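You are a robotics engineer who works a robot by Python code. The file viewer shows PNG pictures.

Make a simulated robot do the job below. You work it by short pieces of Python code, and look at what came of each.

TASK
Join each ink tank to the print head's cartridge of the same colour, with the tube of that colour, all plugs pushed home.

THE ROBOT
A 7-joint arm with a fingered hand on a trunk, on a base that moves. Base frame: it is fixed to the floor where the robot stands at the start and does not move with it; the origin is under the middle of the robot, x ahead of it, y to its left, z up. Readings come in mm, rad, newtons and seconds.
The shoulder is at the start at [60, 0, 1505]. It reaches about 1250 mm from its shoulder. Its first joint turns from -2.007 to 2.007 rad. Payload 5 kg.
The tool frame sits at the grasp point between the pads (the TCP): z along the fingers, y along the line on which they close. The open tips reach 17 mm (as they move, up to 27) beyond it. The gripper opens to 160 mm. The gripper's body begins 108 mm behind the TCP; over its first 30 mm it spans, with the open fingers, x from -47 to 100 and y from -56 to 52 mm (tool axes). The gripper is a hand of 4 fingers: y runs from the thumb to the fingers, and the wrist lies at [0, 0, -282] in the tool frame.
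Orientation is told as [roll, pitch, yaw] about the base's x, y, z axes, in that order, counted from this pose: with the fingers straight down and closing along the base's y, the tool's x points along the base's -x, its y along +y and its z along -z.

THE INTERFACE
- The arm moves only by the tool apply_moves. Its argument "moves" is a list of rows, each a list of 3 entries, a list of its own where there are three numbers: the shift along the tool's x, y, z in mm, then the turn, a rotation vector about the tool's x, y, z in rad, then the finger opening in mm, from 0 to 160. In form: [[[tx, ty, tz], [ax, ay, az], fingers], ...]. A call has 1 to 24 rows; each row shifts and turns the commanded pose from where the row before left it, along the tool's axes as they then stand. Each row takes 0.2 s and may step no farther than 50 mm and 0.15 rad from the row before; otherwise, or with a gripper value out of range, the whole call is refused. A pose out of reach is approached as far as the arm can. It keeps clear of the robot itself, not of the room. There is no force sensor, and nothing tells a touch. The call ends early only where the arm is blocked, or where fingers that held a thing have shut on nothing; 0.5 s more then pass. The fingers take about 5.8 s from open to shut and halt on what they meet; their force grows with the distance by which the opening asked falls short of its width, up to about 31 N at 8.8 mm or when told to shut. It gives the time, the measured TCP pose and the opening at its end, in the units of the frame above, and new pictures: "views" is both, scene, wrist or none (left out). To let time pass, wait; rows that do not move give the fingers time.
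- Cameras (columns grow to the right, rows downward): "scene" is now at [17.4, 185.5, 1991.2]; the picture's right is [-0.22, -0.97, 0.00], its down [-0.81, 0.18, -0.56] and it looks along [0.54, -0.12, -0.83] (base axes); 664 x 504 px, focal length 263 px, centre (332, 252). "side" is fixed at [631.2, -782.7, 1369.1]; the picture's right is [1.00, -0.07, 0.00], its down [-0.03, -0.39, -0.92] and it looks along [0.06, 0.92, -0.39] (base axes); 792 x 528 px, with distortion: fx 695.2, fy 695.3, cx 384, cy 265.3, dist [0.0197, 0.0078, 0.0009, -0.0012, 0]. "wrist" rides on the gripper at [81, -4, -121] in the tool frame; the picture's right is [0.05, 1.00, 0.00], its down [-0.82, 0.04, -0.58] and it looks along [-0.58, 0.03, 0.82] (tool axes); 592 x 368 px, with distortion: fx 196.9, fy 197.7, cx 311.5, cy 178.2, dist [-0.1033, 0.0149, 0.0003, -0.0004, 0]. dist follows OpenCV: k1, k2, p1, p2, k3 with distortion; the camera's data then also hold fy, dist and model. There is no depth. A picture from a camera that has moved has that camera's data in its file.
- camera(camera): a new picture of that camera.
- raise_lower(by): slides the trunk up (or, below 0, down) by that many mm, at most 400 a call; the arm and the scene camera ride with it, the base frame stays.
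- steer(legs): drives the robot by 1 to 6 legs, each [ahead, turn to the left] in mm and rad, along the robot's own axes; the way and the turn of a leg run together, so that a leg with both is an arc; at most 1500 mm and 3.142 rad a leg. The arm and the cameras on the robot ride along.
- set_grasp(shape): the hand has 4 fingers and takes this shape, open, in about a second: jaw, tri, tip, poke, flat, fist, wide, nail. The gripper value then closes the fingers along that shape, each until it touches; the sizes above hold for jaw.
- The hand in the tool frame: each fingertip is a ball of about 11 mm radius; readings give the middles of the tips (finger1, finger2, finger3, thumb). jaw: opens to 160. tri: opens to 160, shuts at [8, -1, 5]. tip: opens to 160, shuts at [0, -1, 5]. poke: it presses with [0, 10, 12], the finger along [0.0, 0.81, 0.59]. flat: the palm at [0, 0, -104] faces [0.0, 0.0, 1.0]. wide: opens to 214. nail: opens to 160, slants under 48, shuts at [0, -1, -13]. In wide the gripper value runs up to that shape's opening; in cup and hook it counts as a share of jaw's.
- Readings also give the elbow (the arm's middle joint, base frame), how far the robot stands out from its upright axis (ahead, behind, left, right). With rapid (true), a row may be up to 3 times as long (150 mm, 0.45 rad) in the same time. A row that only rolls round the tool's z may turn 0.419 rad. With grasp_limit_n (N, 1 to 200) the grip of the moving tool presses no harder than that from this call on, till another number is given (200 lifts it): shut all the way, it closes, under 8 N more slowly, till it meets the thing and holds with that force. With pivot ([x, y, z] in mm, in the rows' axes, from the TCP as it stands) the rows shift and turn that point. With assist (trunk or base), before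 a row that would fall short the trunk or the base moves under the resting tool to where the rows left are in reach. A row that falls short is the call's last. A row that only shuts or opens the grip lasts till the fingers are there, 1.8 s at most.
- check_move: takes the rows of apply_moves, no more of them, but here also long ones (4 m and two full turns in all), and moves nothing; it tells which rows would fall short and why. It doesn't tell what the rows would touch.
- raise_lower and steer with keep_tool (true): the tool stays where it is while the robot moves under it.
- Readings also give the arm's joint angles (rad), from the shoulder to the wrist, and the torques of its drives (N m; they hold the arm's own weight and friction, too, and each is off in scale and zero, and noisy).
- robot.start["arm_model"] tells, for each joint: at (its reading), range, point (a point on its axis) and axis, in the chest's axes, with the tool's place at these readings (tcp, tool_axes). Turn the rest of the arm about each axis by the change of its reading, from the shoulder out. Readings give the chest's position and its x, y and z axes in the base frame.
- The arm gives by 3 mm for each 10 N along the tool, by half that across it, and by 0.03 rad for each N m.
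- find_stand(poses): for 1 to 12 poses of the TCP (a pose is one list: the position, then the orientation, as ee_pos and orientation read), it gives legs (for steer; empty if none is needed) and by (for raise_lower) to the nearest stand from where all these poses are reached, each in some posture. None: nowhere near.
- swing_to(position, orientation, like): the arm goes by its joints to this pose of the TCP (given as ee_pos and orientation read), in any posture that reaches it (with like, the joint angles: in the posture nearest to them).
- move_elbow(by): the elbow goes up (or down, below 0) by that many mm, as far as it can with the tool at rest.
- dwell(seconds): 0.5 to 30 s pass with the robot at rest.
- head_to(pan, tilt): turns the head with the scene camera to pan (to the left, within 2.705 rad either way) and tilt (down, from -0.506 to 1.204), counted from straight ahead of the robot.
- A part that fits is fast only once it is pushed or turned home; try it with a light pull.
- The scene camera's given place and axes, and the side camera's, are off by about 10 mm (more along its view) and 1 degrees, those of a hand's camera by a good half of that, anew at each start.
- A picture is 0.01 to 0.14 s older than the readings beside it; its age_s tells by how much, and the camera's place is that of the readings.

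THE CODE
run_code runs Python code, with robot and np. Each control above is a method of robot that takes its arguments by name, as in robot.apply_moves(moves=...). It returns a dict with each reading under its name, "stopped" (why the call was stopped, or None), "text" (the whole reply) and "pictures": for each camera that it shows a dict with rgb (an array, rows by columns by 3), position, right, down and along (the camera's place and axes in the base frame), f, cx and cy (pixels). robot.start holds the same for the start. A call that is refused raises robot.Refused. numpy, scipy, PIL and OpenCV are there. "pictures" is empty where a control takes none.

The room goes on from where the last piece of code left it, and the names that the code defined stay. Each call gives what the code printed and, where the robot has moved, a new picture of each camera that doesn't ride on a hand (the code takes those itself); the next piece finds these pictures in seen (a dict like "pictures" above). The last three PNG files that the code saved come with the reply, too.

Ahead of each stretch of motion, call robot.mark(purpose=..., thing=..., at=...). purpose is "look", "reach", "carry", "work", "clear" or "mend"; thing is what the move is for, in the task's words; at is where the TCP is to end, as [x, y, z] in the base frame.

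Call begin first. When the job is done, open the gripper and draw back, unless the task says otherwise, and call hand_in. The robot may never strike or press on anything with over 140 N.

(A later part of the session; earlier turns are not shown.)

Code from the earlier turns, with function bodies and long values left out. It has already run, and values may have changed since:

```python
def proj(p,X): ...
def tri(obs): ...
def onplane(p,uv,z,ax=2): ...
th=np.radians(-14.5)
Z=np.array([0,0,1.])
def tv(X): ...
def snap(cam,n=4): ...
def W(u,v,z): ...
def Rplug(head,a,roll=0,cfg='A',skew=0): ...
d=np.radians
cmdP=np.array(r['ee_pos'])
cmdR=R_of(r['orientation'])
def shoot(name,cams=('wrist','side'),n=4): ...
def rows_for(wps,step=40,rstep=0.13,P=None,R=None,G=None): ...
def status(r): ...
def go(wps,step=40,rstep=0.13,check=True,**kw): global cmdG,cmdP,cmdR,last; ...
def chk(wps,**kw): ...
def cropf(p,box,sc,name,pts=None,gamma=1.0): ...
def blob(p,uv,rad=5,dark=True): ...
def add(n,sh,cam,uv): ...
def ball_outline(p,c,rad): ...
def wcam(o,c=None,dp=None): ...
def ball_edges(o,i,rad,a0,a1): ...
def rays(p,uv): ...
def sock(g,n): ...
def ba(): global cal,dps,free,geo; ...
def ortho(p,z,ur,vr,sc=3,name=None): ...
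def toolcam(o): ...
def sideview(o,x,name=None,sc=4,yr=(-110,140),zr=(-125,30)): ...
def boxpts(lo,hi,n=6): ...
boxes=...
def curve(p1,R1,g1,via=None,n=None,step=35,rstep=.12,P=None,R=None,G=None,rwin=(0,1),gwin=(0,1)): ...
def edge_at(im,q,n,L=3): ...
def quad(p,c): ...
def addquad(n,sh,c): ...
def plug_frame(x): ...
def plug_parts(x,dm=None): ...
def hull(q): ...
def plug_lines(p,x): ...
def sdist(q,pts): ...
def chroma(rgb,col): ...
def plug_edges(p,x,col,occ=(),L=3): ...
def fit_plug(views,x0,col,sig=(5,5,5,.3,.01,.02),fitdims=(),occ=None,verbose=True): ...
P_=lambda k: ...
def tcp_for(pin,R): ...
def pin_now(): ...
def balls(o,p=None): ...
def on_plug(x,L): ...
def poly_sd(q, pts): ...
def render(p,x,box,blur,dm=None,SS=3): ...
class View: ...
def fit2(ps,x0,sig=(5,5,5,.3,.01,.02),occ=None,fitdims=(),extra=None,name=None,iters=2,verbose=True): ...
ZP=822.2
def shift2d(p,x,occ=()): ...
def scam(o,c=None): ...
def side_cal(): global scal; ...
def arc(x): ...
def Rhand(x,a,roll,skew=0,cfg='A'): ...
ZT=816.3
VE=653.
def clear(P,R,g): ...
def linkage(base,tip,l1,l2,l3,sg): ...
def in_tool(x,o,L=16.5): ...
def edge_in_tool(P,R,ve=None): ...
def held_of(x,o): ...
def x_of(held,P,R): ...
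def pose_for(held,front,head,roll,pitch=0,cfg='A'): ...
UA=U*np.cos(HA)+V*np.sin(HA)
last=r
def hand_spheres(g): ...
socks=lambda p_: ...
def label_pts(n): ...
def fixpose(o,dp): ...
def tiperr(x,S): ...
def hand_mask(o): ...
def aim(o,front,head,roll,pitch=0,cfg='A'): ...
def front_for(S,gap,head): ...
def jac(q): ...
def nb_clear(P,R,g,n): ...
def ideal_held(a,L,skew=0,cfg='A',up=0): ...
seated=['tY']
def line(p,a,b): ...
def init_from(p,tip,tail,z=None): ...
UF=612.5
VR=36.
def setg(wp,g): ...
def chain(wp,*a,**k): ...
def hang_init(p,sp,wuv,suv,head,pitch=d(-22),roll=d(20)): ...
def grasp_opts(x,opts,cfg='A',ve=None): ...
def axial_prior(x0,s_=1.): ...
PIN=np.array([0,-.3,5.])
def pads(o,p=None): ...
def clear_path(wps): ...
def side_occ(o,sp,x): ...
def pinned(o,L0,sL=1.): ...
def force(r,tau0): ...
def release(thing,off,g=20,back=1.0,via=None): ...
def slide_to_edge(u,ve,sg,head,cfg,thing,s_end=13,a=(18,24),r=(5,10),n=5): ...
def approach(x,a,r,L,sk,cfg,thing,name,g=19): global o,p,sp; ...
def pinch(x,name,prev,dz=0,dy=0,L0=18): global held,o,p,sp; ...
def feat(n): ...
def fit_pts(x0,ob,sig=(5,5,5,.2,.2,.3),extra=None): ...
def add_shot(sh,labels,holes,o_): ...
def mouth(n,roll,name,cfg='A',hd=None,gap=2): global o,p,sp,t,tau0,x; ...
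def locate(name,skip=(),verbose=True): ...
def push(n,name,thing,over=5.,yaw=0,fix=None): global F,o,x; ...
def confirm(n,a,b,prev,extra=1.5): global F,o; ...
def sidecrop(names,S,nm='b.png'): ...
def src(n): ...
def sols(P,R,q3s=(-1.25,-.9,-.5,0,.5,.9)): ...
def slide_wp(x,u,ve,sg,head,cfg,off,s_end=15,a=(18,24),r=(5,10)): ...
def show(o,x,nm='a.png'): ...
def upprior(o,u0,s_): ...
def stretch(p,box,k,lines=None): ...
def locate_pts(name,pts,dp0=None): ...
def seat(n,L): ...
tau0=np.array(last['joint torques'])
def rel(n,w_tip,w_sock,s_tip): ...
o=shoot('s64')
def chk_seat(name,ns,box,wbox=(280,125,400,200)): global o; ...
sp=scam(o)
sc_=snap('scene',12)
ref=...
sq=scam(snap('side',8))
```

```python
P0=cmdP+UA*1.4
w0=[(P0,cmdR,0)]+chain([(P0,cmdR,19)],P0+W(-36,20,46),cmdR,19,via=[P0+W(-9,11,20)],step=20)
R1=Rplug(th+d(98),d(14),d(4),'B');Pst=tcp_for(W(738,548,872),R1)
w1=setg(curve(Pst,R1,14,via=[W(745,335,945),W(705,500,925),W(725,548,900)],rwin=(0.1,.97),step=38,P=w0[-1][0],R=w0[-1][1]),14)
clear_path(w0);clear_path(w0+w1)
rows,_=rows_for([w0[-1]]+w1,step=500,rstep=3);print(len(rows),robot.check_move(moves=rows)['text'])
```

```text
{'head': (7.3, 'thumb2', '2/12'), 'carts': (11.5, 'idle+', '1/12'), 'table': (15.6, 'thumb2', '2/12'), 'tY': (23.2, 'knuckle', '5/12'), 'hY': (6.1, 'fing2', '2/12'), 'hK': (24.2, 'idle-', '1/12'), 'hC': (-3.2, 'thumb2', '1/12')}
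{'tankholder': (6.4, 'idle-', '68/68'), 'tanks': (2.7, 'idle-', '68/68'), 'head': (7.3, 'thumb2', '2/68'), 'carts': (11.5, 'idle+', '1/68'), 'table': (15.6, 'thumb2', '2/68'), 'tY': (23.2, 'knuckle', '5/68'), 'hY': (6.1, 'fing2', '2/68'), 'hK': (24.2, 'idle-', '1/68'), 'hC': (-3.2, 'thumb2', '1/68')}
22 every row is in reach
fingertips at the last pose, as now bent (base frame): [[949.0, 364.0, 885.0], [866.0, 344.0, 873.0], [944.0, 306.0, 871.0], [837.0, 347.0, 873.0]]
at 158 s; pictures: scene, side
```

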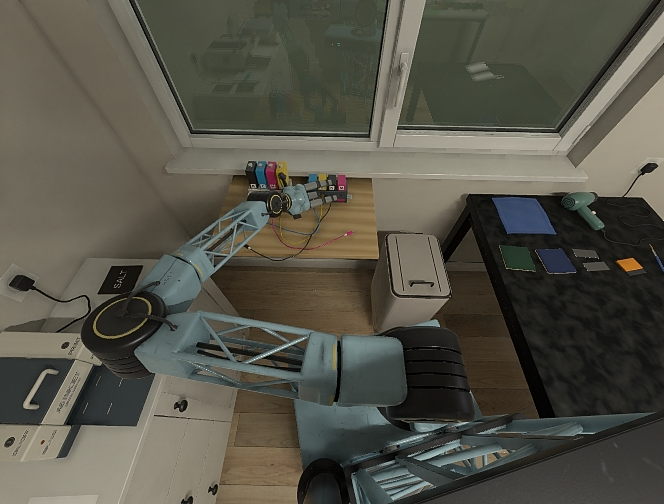

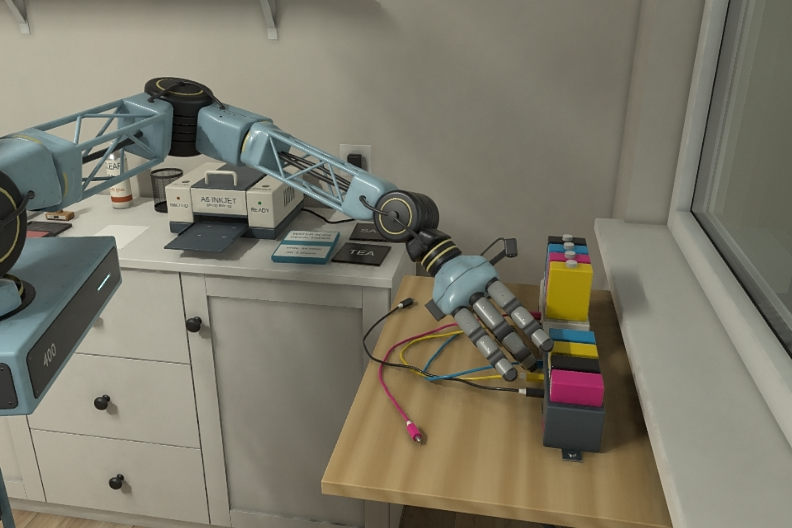

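```python
R1=Rplug(th+d(100),d(14),d(4),'B');Pst=tcp_for(W(727,545,874),R1)
w1=setg(curve(Pst,R1,14,via=[W(745,335,945),W(705,480,925),W(715,535,900)],rwin=(0.1,.97),step=38,P=w0[-1][0],R=w0[-1][1]),14)
b=clear_path(w0+w1);assert b['tanks'][0]>10
robot.mark(purpose='clear',thing='cyan tube, plug in the cyan cartridge',at=[float(v) for v in w0[-1][0]]);go(w0)
robot.mark(purpose='reach',thing='cyan tube, left plug',at=[float(v) for v in W(765,555,835)]);go(w1)
o=shoot('s68');p=wcam(o);sp=scam(o)
cropf(p,(0,0,592,368),2,'b.png',None,.7)
_=ortho(p,ZP,(660,900),(420,680),4,'a.png');cropf(sp,(350,265,570,450),5,'c.png',None,.8);
```

```text
{'tankholder': (14.7, 'idle-', '69/69'), 'tanks': (13.3, 'idle-', '69/69'), 'head': (7.3, 'thumb2', '2/69'), 'carts': (11.5, 'idle+', '1/69'), 'table': (15.6, 'thumb2', '2/69'), 'tY': (23.2, 'knuckle', '5/69'), 'hY': (6.1, 'fing2', '2/69'), 'hK': (24.2, 'idle-', '1/69'), 'hC': (-3.2, 'thumb2', '1/69')}
t 160.0 stop None uvz [811.5 309.3 904. ] err [ 0.8  0.1 -1. ] roterr(deg uvz) [ 0.13 -0.05  0.11] g 20.1 
  q [-1.4, 1.471, -1.412, 2.007, 1.162, 0.473, 1.318] tips [-0.2, 20.0, 6.1] [-0.1, -22.1, 3.9] tau [-1.65, -33.8, -22.06, -1.14, -0.48, -1.42, 0.0]
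t 164.5 stop None uvz [728.3 545.  878.5] err [ 1.2  1.2 -0.4] roterr(deg uvz) [-0.35  0.1   0.09] g 14.6 
  q [-0.906, 0.827, -0.71, 1.703, 1.005, 0.836, -0.248] tips [0.5, 17.6, 5.9] [0.6, -20.6, 2.8] tau [-1.03, -39.89, -11.09, -11.54, 0.51, -0.02, 0.03]
at 165 s; pictures: scene, side, b.png, a.png, c.png
```

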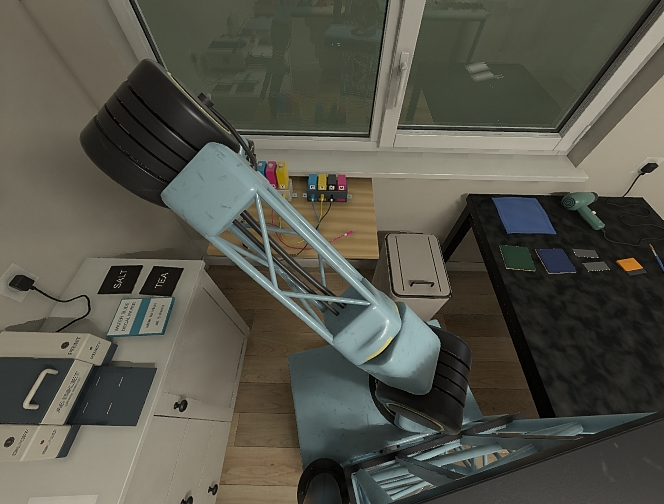

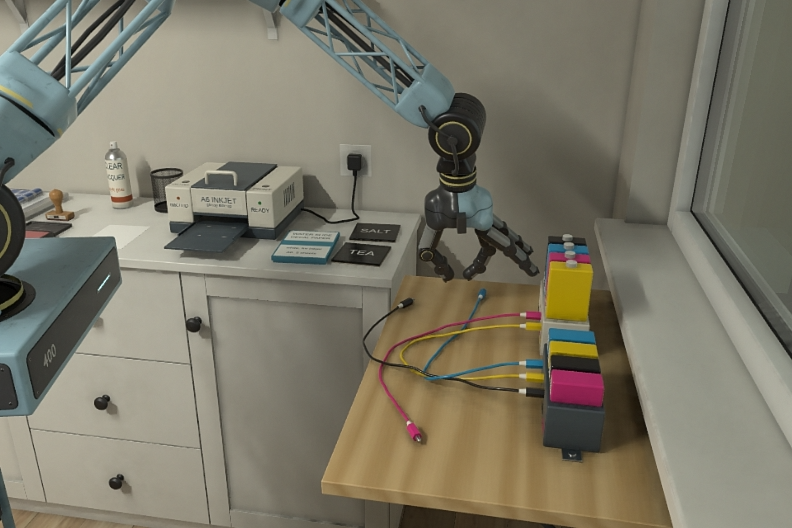

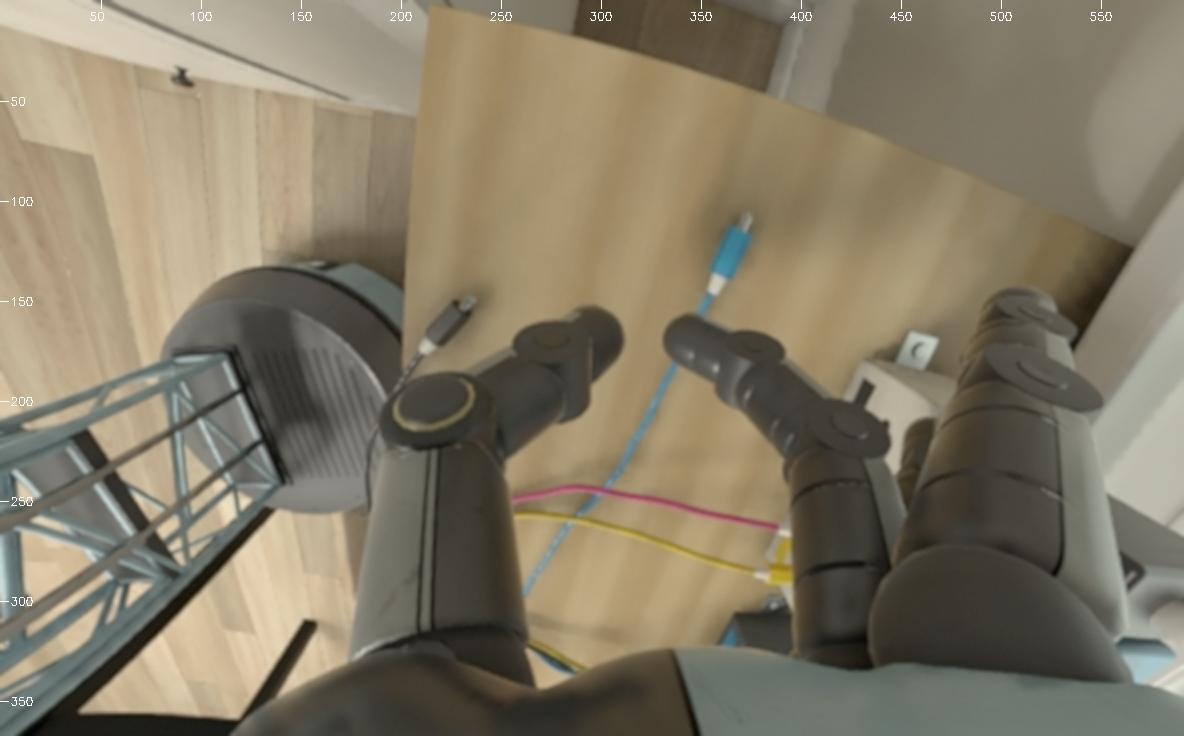

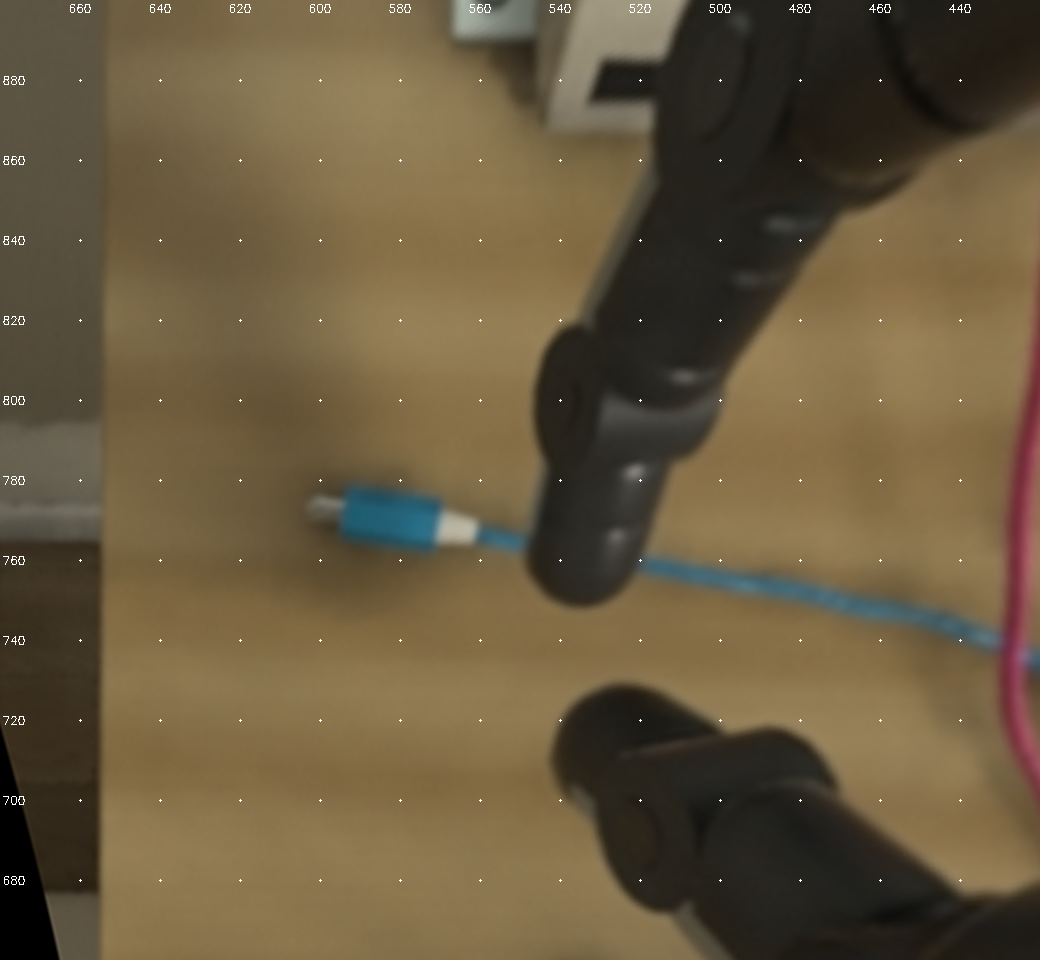

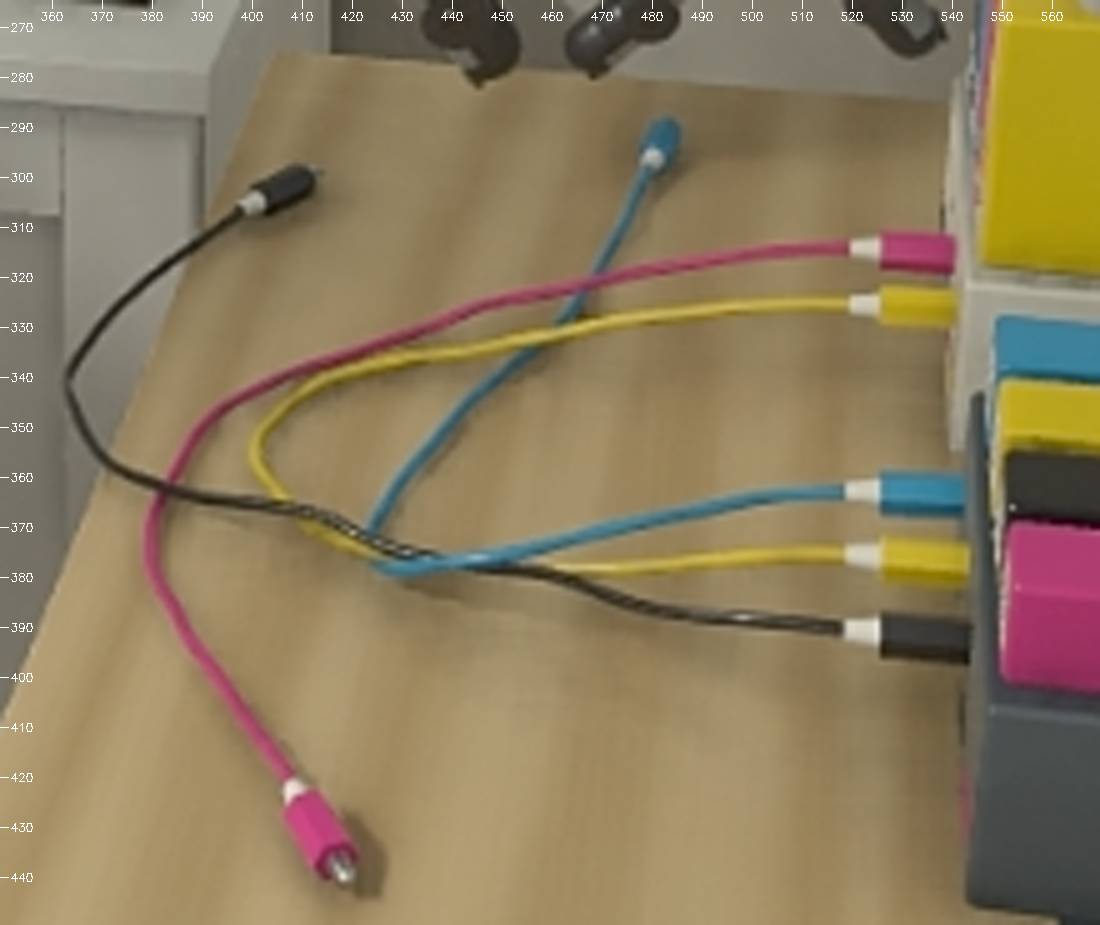

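```python
xcL2=fit2([p],np.r_[772,594,ZP,d(82),0,0],(5,5,.3,.3,.01,.02),occ=[balls(o)],name='a.png')
xkL=init_from(p,(236.5,148.5),(211,175.5));print('KL',xkL,np.degrees(xkL[3]),init_from(sp,(413,299),(398.6,305.8)))
boxes['tab']=([888,541,815],[918,568,823])
def pinpose(pin,h,a,r,cfg,off,sk=0):
    R=Rplug(th+d(h),d(a),d(r),cfg,d(sk));return tcp_for(pin,R)+off,R
off=-.8*(o['P']-cmdP)+Z*.3
c1=on_plug(xcL2,36);c1[2]=ZT+14.2
p1,R1=pinpose(c1,107,13,6,'B',off)
w1=setg(curve(p1,R1,16,via=[p1+W(-22,2,40),p1+W(0,0,20)],rwin=(0,.5),step=16),16)
p2,R2=pinpose(W(772,596,ZT+14.1),92,13,6,'B',off)
p3,R3=pinpose(W(780,VE-2,ZT+14.0),89,14,7,'B',off)
p4,R4=pinpose(W(781,VE+19,ZT+3.5),89,16,11,'B',off)
w2=[(p1,R1,1),(p2,R2,1,12),(p3,R3,1,12)]
w2+=setg(curve(p4,R4,1,via=[pinpose(W(780.5,VE+10,ZT+13.5),89,16,11,'B',off)[0]],n=4,P=p3,R=R3),1)
clear_path(w1);clear_path(w1+w2+[(p4,R4,22)]);chk(w1+w2)
```

```text
uvz [773.1  594.01 822.07] hpr [79.5 -0.1  0. ] [] sd [0.15 0.1  0.29] [0.3 0.6 1.1] rms 3.53
KL [644.598 526.233 822.2     0.958   0.      0.   ] 54.91334613752156 [645.646 527.422 822.2     0.989   0.      0.   ]
{'tankholder': (-2.5, 'idle-', '10/10'), 'tanks': (5.3, 'idle-', '10/10'), 'table': (0.8, 'thumb2', '10/10'), 'tab': (21.2, 'idle-', '10/10')}
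{'tankholder': (-2.5, 'idle-', '10/28'), 'tanks': (5.3, 'idle-', '10/28'), 'table': (0.0, 'thumb2', '24/28'), 'tab': (12.8, 'idle-', '16/28')}
19 rows
every row is in reach
fingertips at the last pose, as now bent (base frame): [[1044.0, 445.0, 871.0], [942.0, 449.0, 822.0], [1031.0, 389.0, 854.0], [905.0, 459.0, 817.0]]
at 165 s; pictures: scene, side, a.png
```

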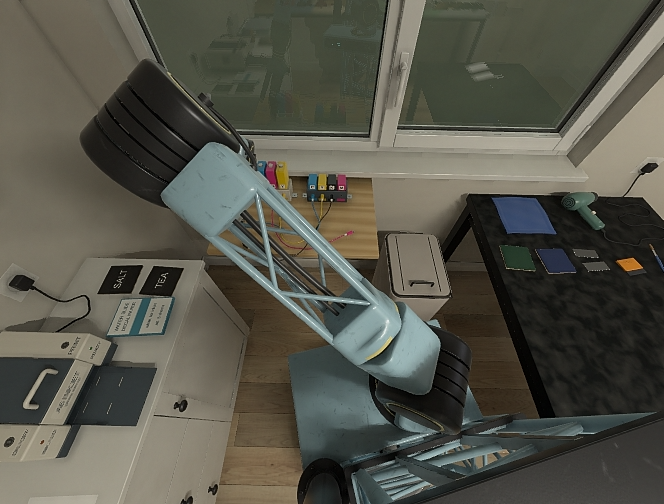

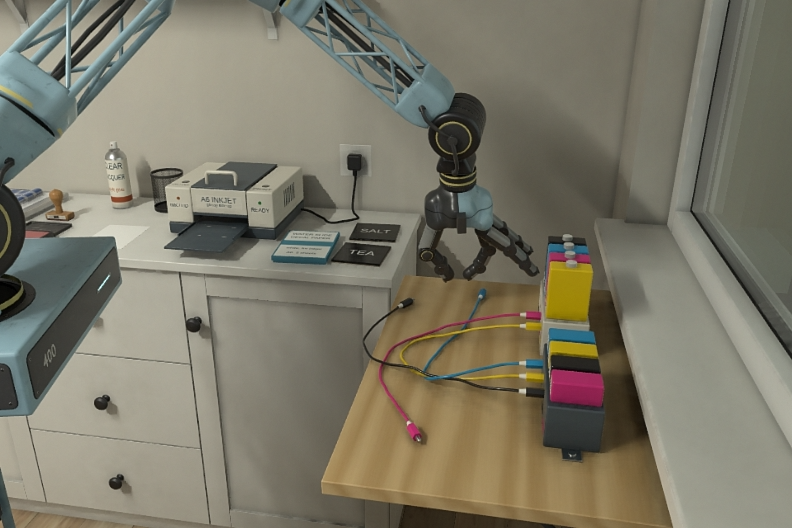

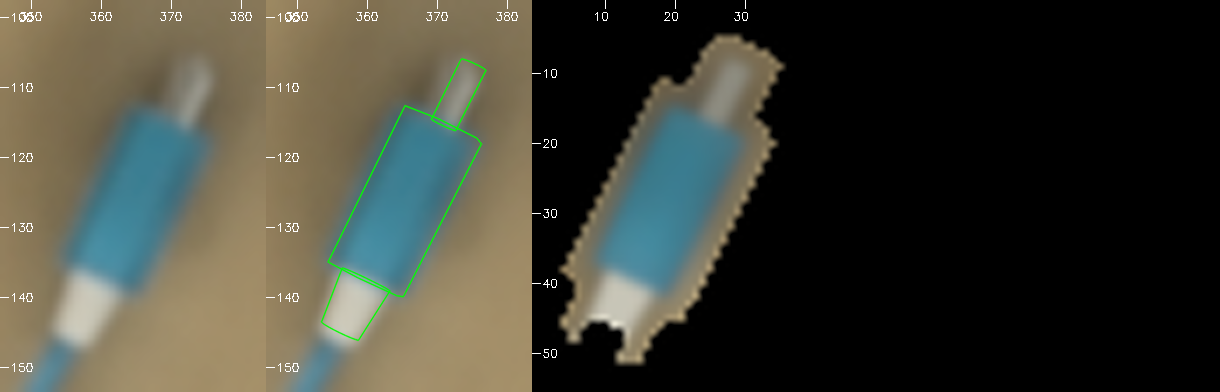

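```python
for L_ in (34,36):
  c1=on_plug(xcL2,L_);c1[2]=ZT+14.2
  for h_ in (105,110,115):
    for a_ in (-12,-5,2):
        P_1,R_1=pinpose(c1,h_,a_,4,'B',0*off);print(L_,h_,a_,{k:v for k,v in clear(P_1,R_1,16).items() if v[0]<20},{k:v for k,v in clear(P_1,R_1,1).items() if v[0]<20})
```

```text
34 105 -12 {'tankholder': (14.2, 'idle-'), 'table': (1.0, 'thumb2')} {'tankholder': (6.4, 'idle-'), 'table': (1.5, 'thumb2'), 'tab': (19.6, 'idle-')}
34 105 -5 {'tankholder': (9.7, 'idle-'), 'tanks': (15.8, 'idle-'), 'table': (1.0, 'thumb2')} {'tankholder': (5.8, 'idle-'), 'table': (1.5, 'thumb2'), 'tab': (16.9, 'idle-')}
34 105 2 {'tankholder': (3.9, 'idle-'), 'tanks': (11.1, 'idle-'), 'table': (1.0, 'thumb2')} {'tankholder': (5.7, 'idle-'), 'table': (1.5, 'thumb2'), 'tab': (14.6, 'idle-')}
34 110 -12 {'table': (1.0, 'thumb2')} {'tankholder': (14.6, 'idle-'), 'table': (1.5, 'thumb2'), 'tab': (19.6, 'idle-')}
34 110 -5 {'tankholder': (18.1, 'idle-'), 'table': (1.0, 'thumb2')} {'tankholder': (14.1, 'idle-'), 'table': (1.5, 'thumb2'), 'tab': (16.9, 'idle-')}
34 110 2 {'tankholder': (12.3, 'idle-'), 'tanks': (19.2, 'idle-'), 'table': (1.0, 'thumb2')} {'tankholder': (13.6, 'idle-'), 'table': (1.5, 'thumb2'), 'tab': (14.6, 'idle-')}
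34 115 -12 {'table': (1.0, 'thumb2')} {'table': (1.5, 'thumb2')}
34 115 -5 {'table': (1.0, 'thumb2')} {'table': (1.5, 'thumb2'), 'tab': (18.1, 'idle-')}
34 115 2 {'table': (1.0, 'thumb2')} {'table': (1.5, 'thumb2'), 'tab': (15.9, 'idle-')}
36 105 -12 {'tankholder': (12.3, 'idle-'), 'tanks': (18.5, 'idle-'), 'table': (1.0, 'thumb2')} {'tankholder': (4.7, 'idle-'), 'table': (1.5, 'thumb2'), 'tab': (19.8, 'idle-')}
36 105 -5 {'tankholder': (7.7, 'idle-'), 'tanks': (13.9, 'idle-'), 'table': (1.0, 'thumb2')} {'tankholder': (4.1, 'idle-'), 'table': (1.5, 'thumb2'), 'tab': (17.2, 'idle-')}
36 105 2 {'tankholder': (2.3, 'idle-'), 'tanks': (9.6, 'idle-'), 'table': (1.0, 'thumb2')} {'tankholder': (4.0, 'idle-'), 'table': (1.5, 'thumb2'), 'tab': (14.9, 'idle-')}
36 110 -12 {'table': (1.0, 'thumb2')} {'tankholder': (12.8, 'idle-'), 'table': (1.5, 'thumb2'), 'tab': (19.9, 'idle-')}
36 110 -5 {'tankholder': (16.3, 'idle-'), 'table': (1.0, 'thumb2')} {'tankholder': (12.3, 'idle-'), 'table': (1.5, 'thumb2'), 'tab': (17.2, 'idle-')}
36 110 2 {'tankholder': (10.4, 'idle-'), 'tanks': (17.5, 'idle-'), 'table': (1.0, 'thumb2')} {'tankholder': (12.0, 'idle-'), 'table': (1.5, 'thumb2'), 'tab': (14.9, 'idle-')}
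36 115 -12 {'table': (1.0, 'thumb2')} {'table': (1.5, 'thumb2')}
36 115 -5 {'table': (1.0, 'thumb2')} {'table': (1.5, 'thumb2'), 'tab': (18.1, 'idle-')}
36 115 2 {'tankholder': (19.0, 'idle-'), 'table': (1.0, 'thumb2')} {'tankholder': (19.5, 'idle-'), 'table': (1.5, 'thumb2'), 'tab': (15.9, 'idle-')}
at 165 s; pictures: none, as the robot has not moved
```

```python
c1=on_plug(xcL2,35);c1[2]=ZT+14.3
p1,R1=pinpose(c1,109,-4,4,'B',off)
w1=setg(curve(p1,R1,16,via=[p1+W(-22,2,40),p1+W(0,0,20)],rwin=(0,.6),step=16),16)
b=clear_path(w1);assert b['tankholder'][0]>8 and b['tanks'][0]>8
go(w1)
o=shoot('s69');p=wcam(o);sp=scam(o);cropf(p,(250,100,390,220),8,'b.png',plug_lines(p,xcL2),.7)
c=proj(sp,o['P']).astype(int);cropf(sp,(c[0]-40,c[1]-40,c[0]+80,c[1]+30),10,'c.png',balls(o,sp),.7);
```

```text
{'tankholder': (9.9, 'idle-', '4/13'), 'tanks': (8.4, 'idle-', '3/13'), 'table': (1.7, 'thumb2', '13/13'), 'tab': (26.4, 'idle-', '13/13')}
t 166.3 stop None uvz [767.3 559.6 836.6] err [1.7 0.7 0.4] roterr(deg uvz) [-0.13 -0.23  0.13] g 16.3 
  q [-0.986, 1.044, -0.822, 1.457, 0.763, 0.934, -0.08] tips [-0.2, 19.1, 5.5] [0.6, -20.6, 2.8] tau [-0.9, -43.59, -14.72, -10.05, -0.07, -0.12, 0.05]
at 166 s; pictures: scene, side, b.png, c.png
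```

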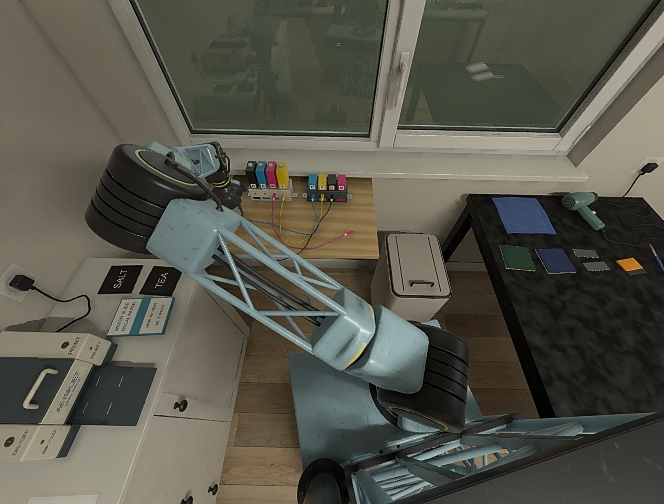

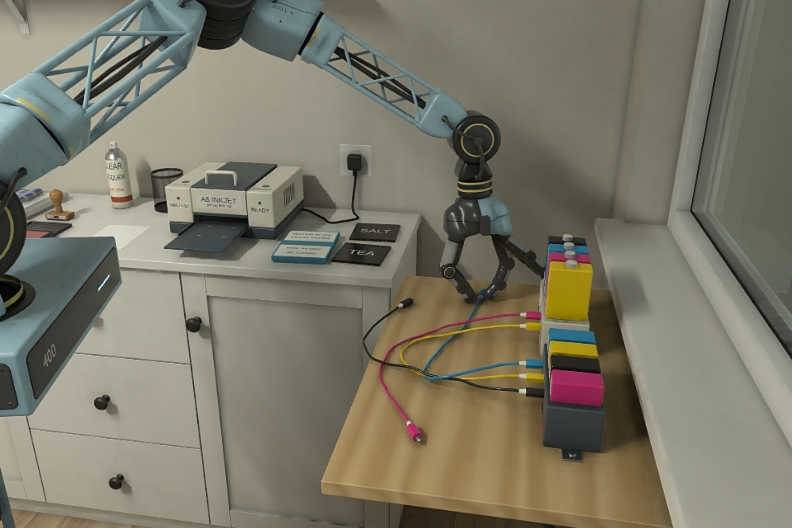

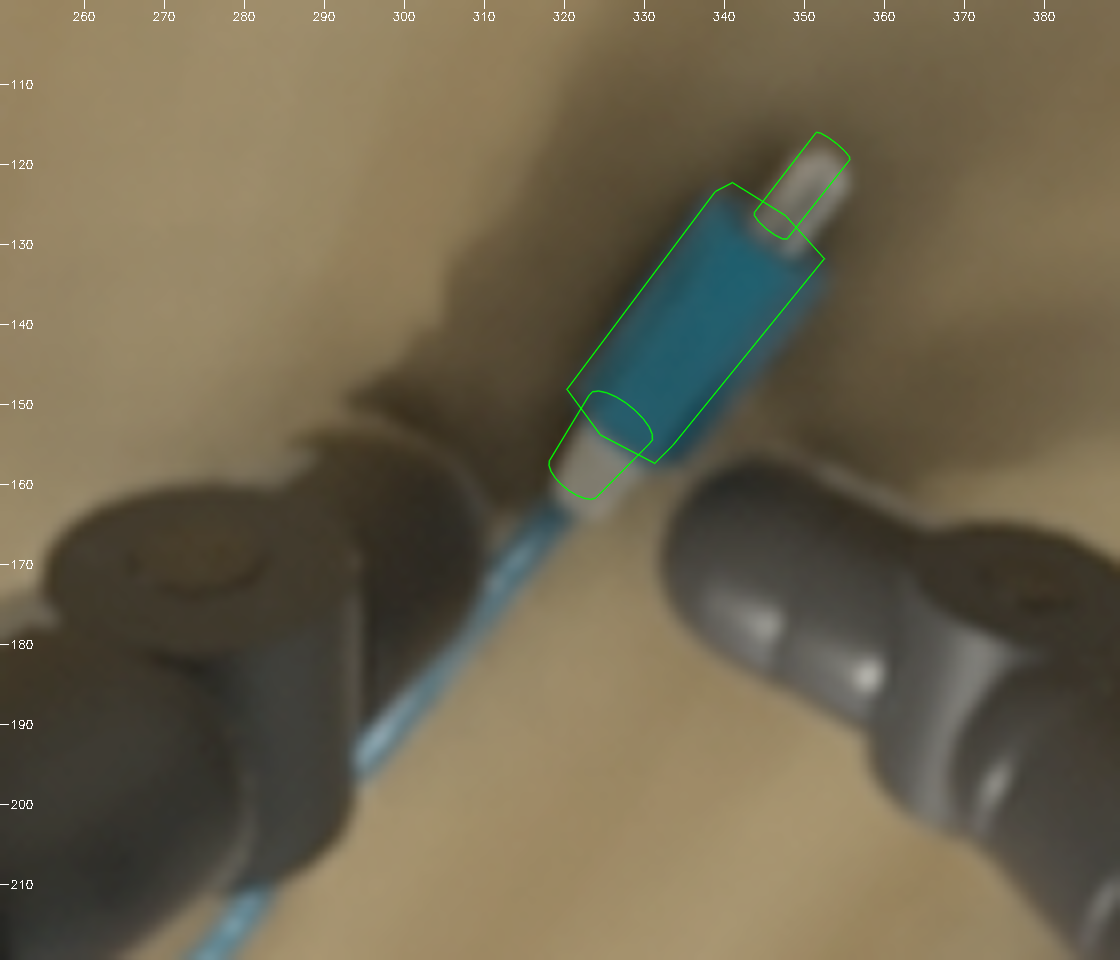

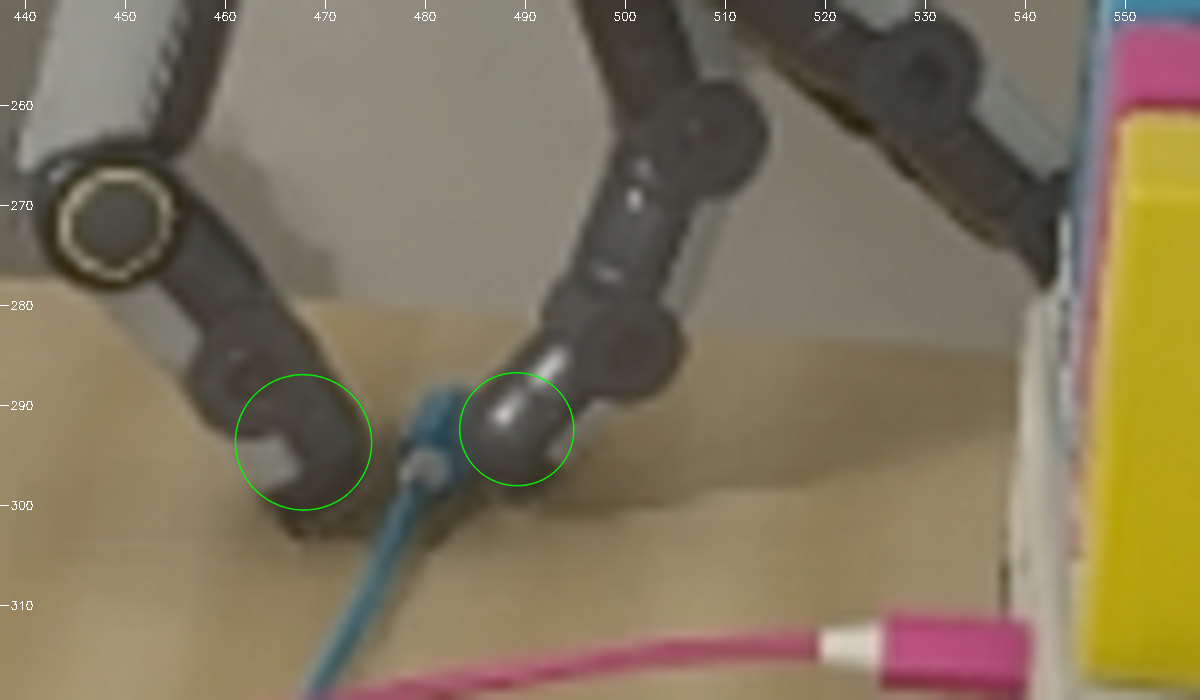

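```python
off=-.8*(o['P']-cmdP)+Z*.2
p2,R2=pinpose(W(772,597,ZT+14.1),93,2,5,'B',off)
p3,R3=pinpose(W(780,VE-2,ZT+14.0),88,12,7,'B',off)
p4,R4=pinpose(W(781,VE+19,ZT+3.5),88,16,11,'B',off)
w2=[(cmdP,cmdR,1),(cmdP+W(.6,6,-.5),None,1),(p2,R2,1,11),(p3,R3,1,12)]
w2+=setg(curve(p4,R4,1,via=[pinpose(W(780.5,VE+12,ZT+14.),88,16,11,'B',off)[0]],n=4,P=p3,R=R3),1)
b=clear_path(w2+[(p4,R4,22)]);assert b['tankholder'][0]>6
tau1=np.array(last['joint torques'])
robot.mark(purpose='work',thing='cyan tube, left plug',at=[float(v) for v in p4]);go(w2)
o=shoot('s70');p=wcam(o);sp=scam(o);cropf(p,(250,100,390,220),8,'b.png',None,.7)
cropf(sp,(350,245,570,450),5,'c.png',None,.8);
```

```text
{'tankholder': (10.8, 'idle-', '1/20'), 'tanks': (20.6, 'idle-', '1/20'), 'table': (-0.2, 'thumb2', '16/20'), 'tab': (15.1, 'idle-', '9/20')}
t 170.2 stop None uvz [779.8 670.  822.8] err [ 0.8 -0.1 -1.6] roterr(deg uvz) [-0.23 -0.14  0.26] g 0.0 
  q [-0.969, 1.047, -0.724, 1.442, 1.098, 0.709, 0.072] tips [0.2, 7.3, 6.3] [-0.4, -9.9, 3.7] tau [-0.56, -45.06, -13.12, -10.92, 0.42, -0.43, 0.04]
at 175 s; pictures: scene, side, b.png, c.png
```

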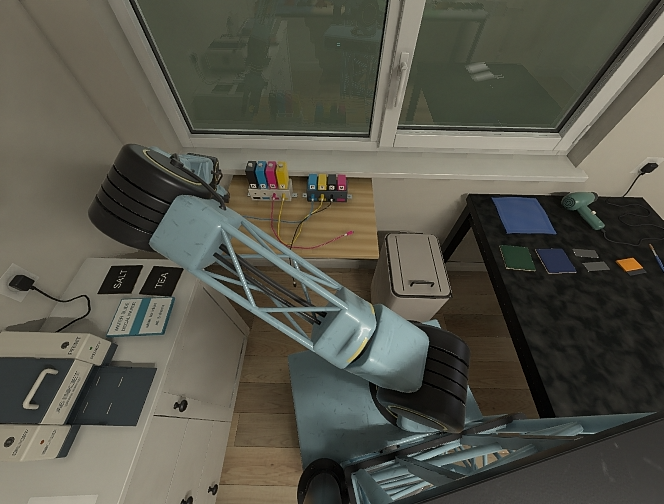

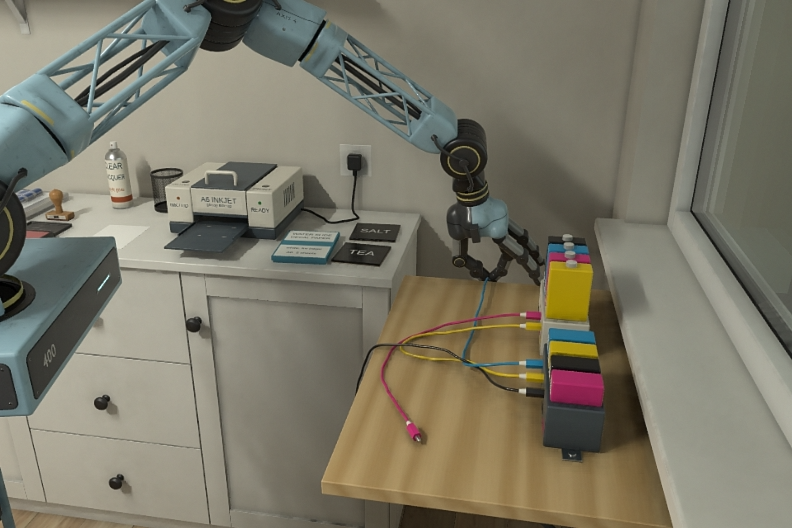

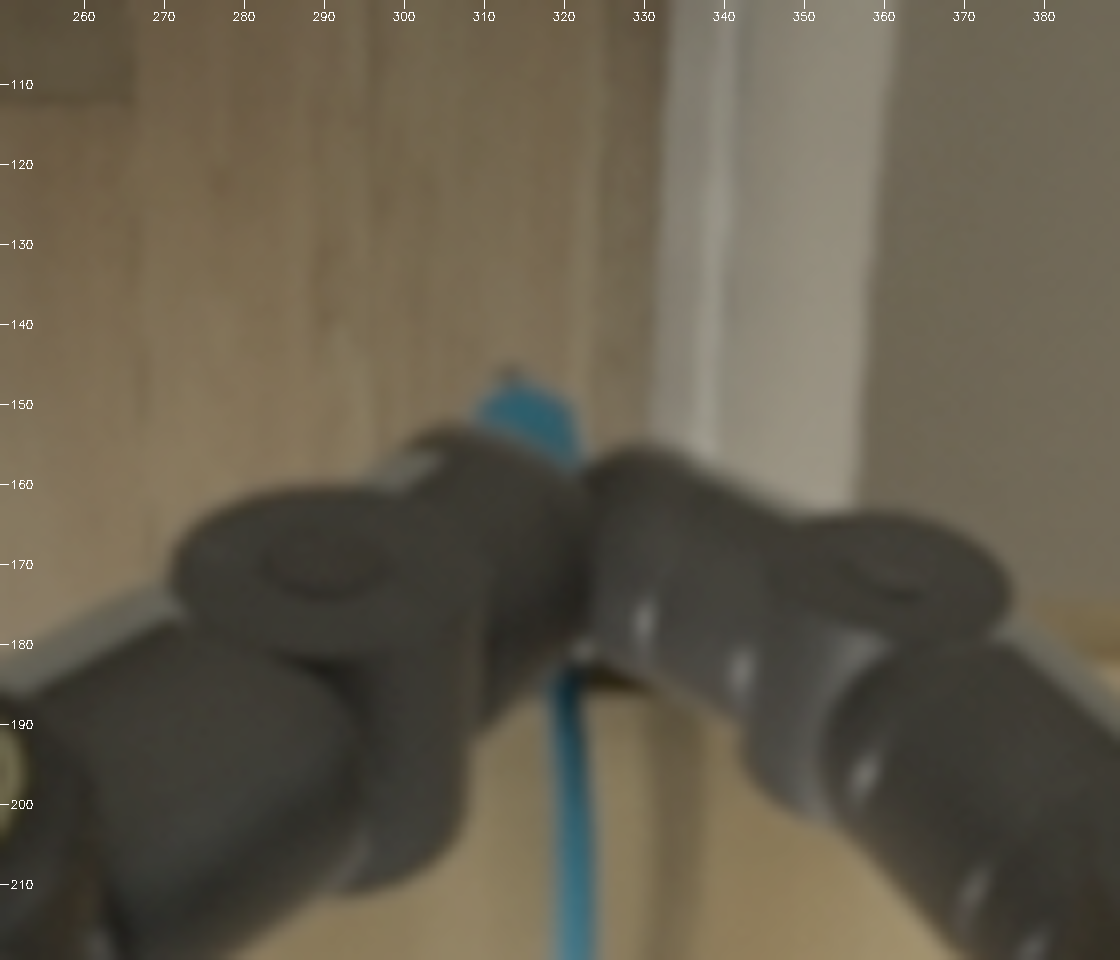

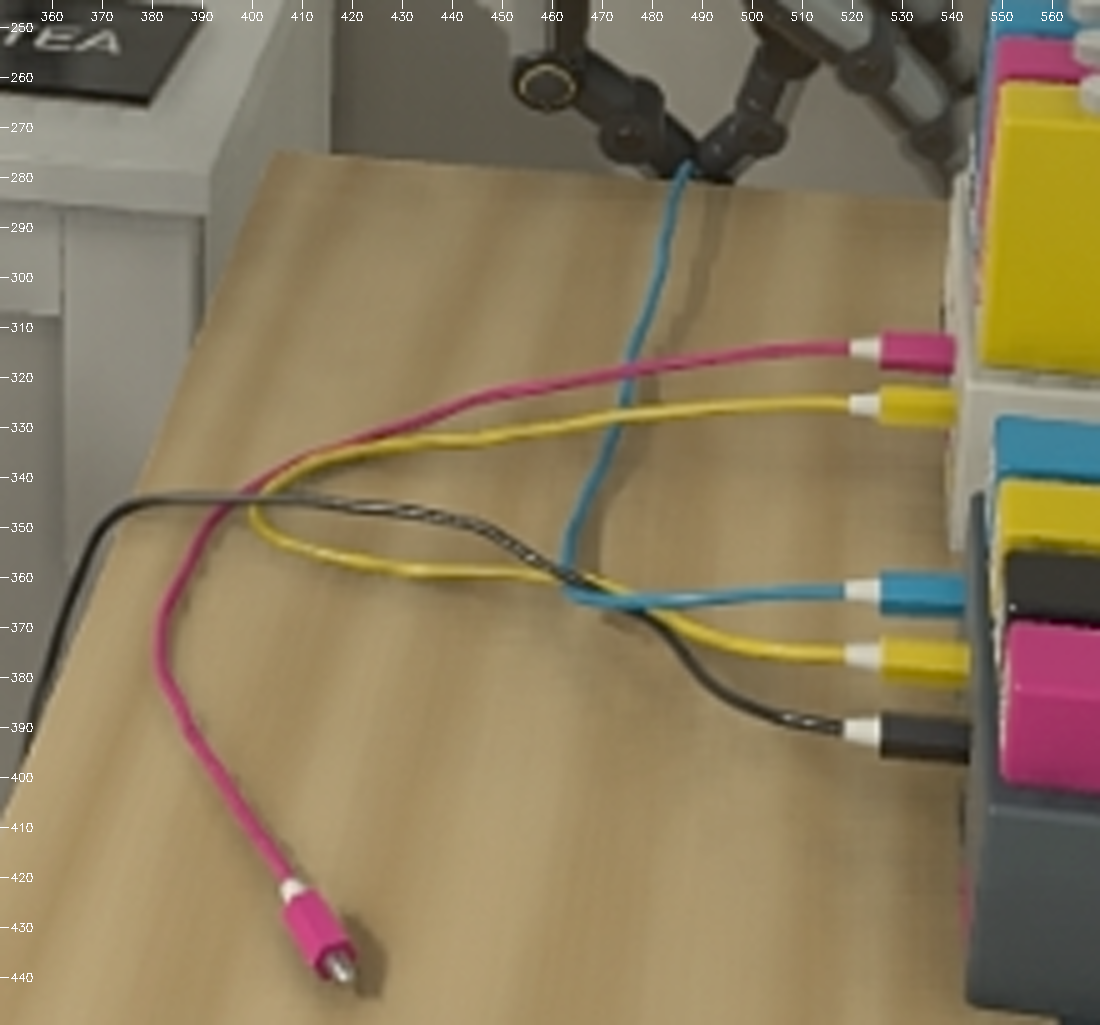

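```python
X,e=tri([(p,(321,182.5)),(sp,(487.5,277.8))]);print('tail',tv(X),e,'pin',tv(o['P']+o['R']@PIN),'edge',tv(onplane(p,(328,185.7),ZT)))
x=fit_pts(np.r_[778,675,790,d(92),d(-60),0],[(p,'tip',(313.3,147)),(p,'tail',(321,181)),(p,'front',(315.3,153.5)),(sp,'tail',(487.5,278.3))],sig=(9,9,9,.3,.3,.3));in_tool(x,o);print(tv(on_plug(x,23.7)))
cropf(sp,(465,262,515,300),20,'c.png',balls(o,sp)+plug_lines(sp,x),.7)
sq=scam(snap('side',8));cropf(sq,(290,330,420,528),5,'a.png',None,.7)
sc_=snap('scene',8);cropf(sc_,(240,220,360,310),10,'b.png',None,.8);
```

```text
tail [779.913 661.325 819.574] [0.5573270777610327, 0.5573270777607211] pin [780.464 671.324 818.021] edge [787.333 656.844 816.3  ]
uvz [781.52 677.49 790.42] hpr [ 86.6 -61.1   0. ] res [ 0.3 -0.  -0.2  0.  -0.3  0.   0.6 -0.1]
L 27.2  axis offset: y -0.3 up -7.8  tilt 76.5 skew 8.9
[780.843 666.054 811.166]
at 175 s; pictures: c.png, a.png, b.png
```

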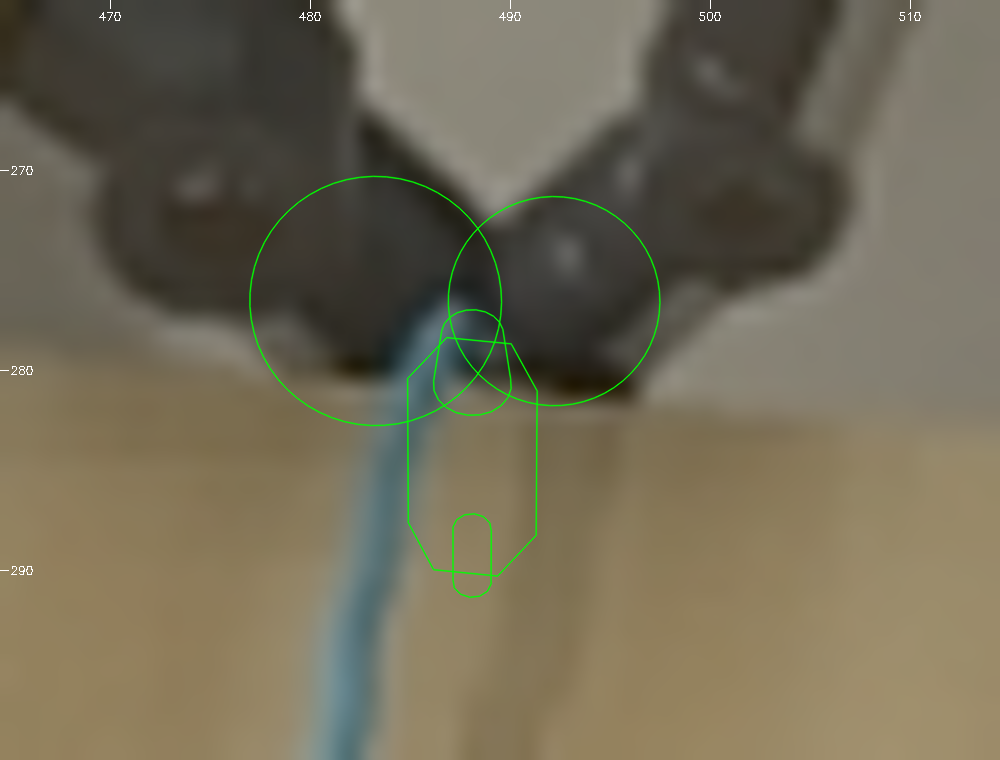

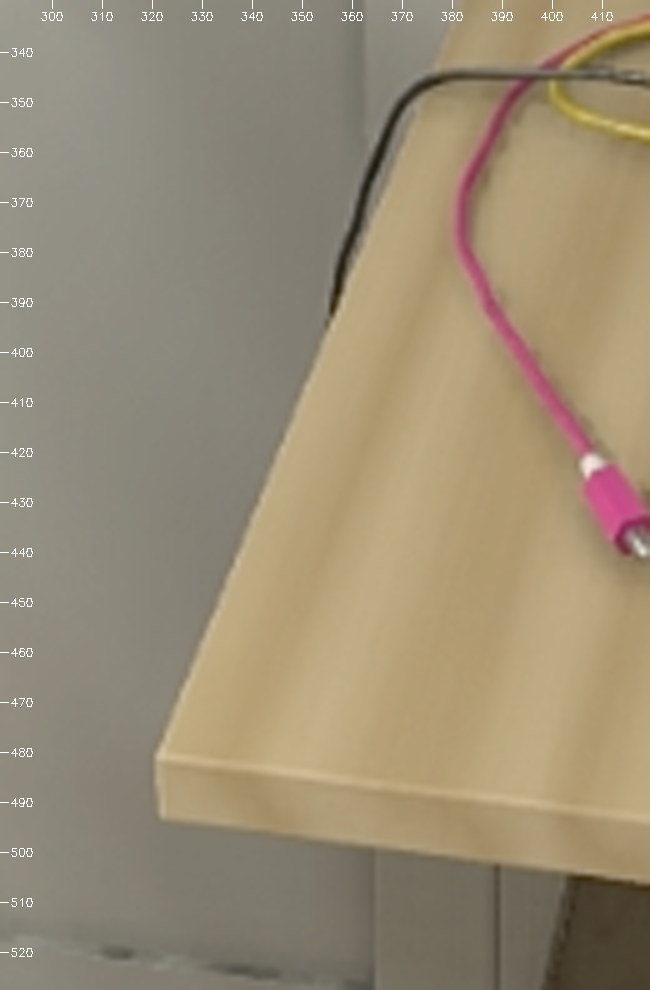

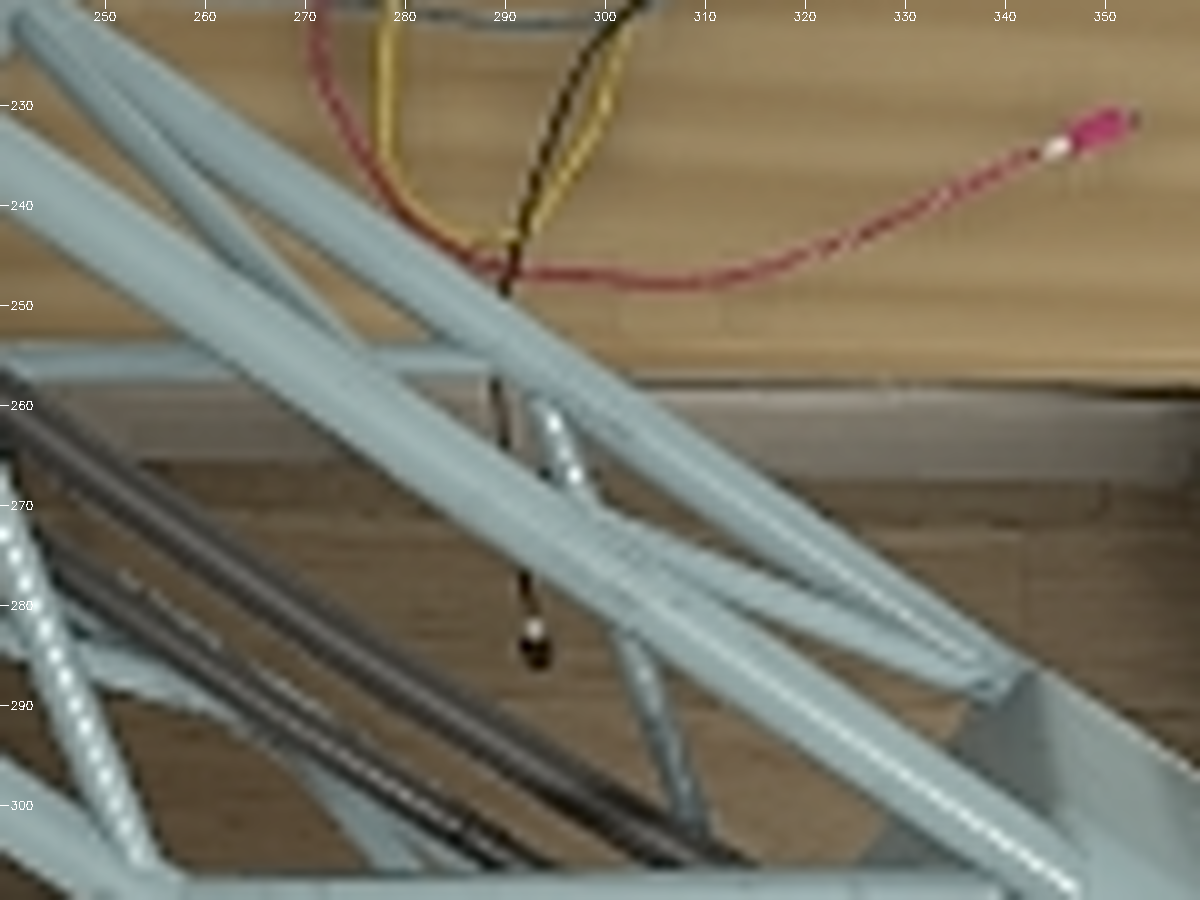

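```python
R5=Rplug(th+d(89),d(11),d(13),'B');p5=tcp_for(pin_now()+W(0,2.5,-9.5),R5)
wp=setg(curve(p5,R5,1,n=3),1)+[(p5,R5,21)];clear_path(wp);go(wp)
o=shoot('s71');p=wcam(o);sp=scam(o);cropf(p,(250,100,390,220),8,'b.png',None,.7)
cropf(sp,(465,262,515,300),20,'c.png',balls(o,sp),.7);
```

```text
{'table': (-0.8, 'idle-', '3/4')}
t 176.9 stop None uvz [778.9 673.5 812.8] err [ 0.1  0.5 -2.2] roterr(deg uvz) [0.05 0.11 0.17] g 20.3 
  q [-1.016, 1.1, -0.785, 1.395, 1.019, 0.735, 0.171] tips [0.6, 21.5, 6.5] [0.3, -23.2, 4.4] tau [-1.55, -46.1, -14.24, -11.25, 0.3, -0.42, 0.03]
at 177 s; pictures: scene, side, b.png, c.png
```

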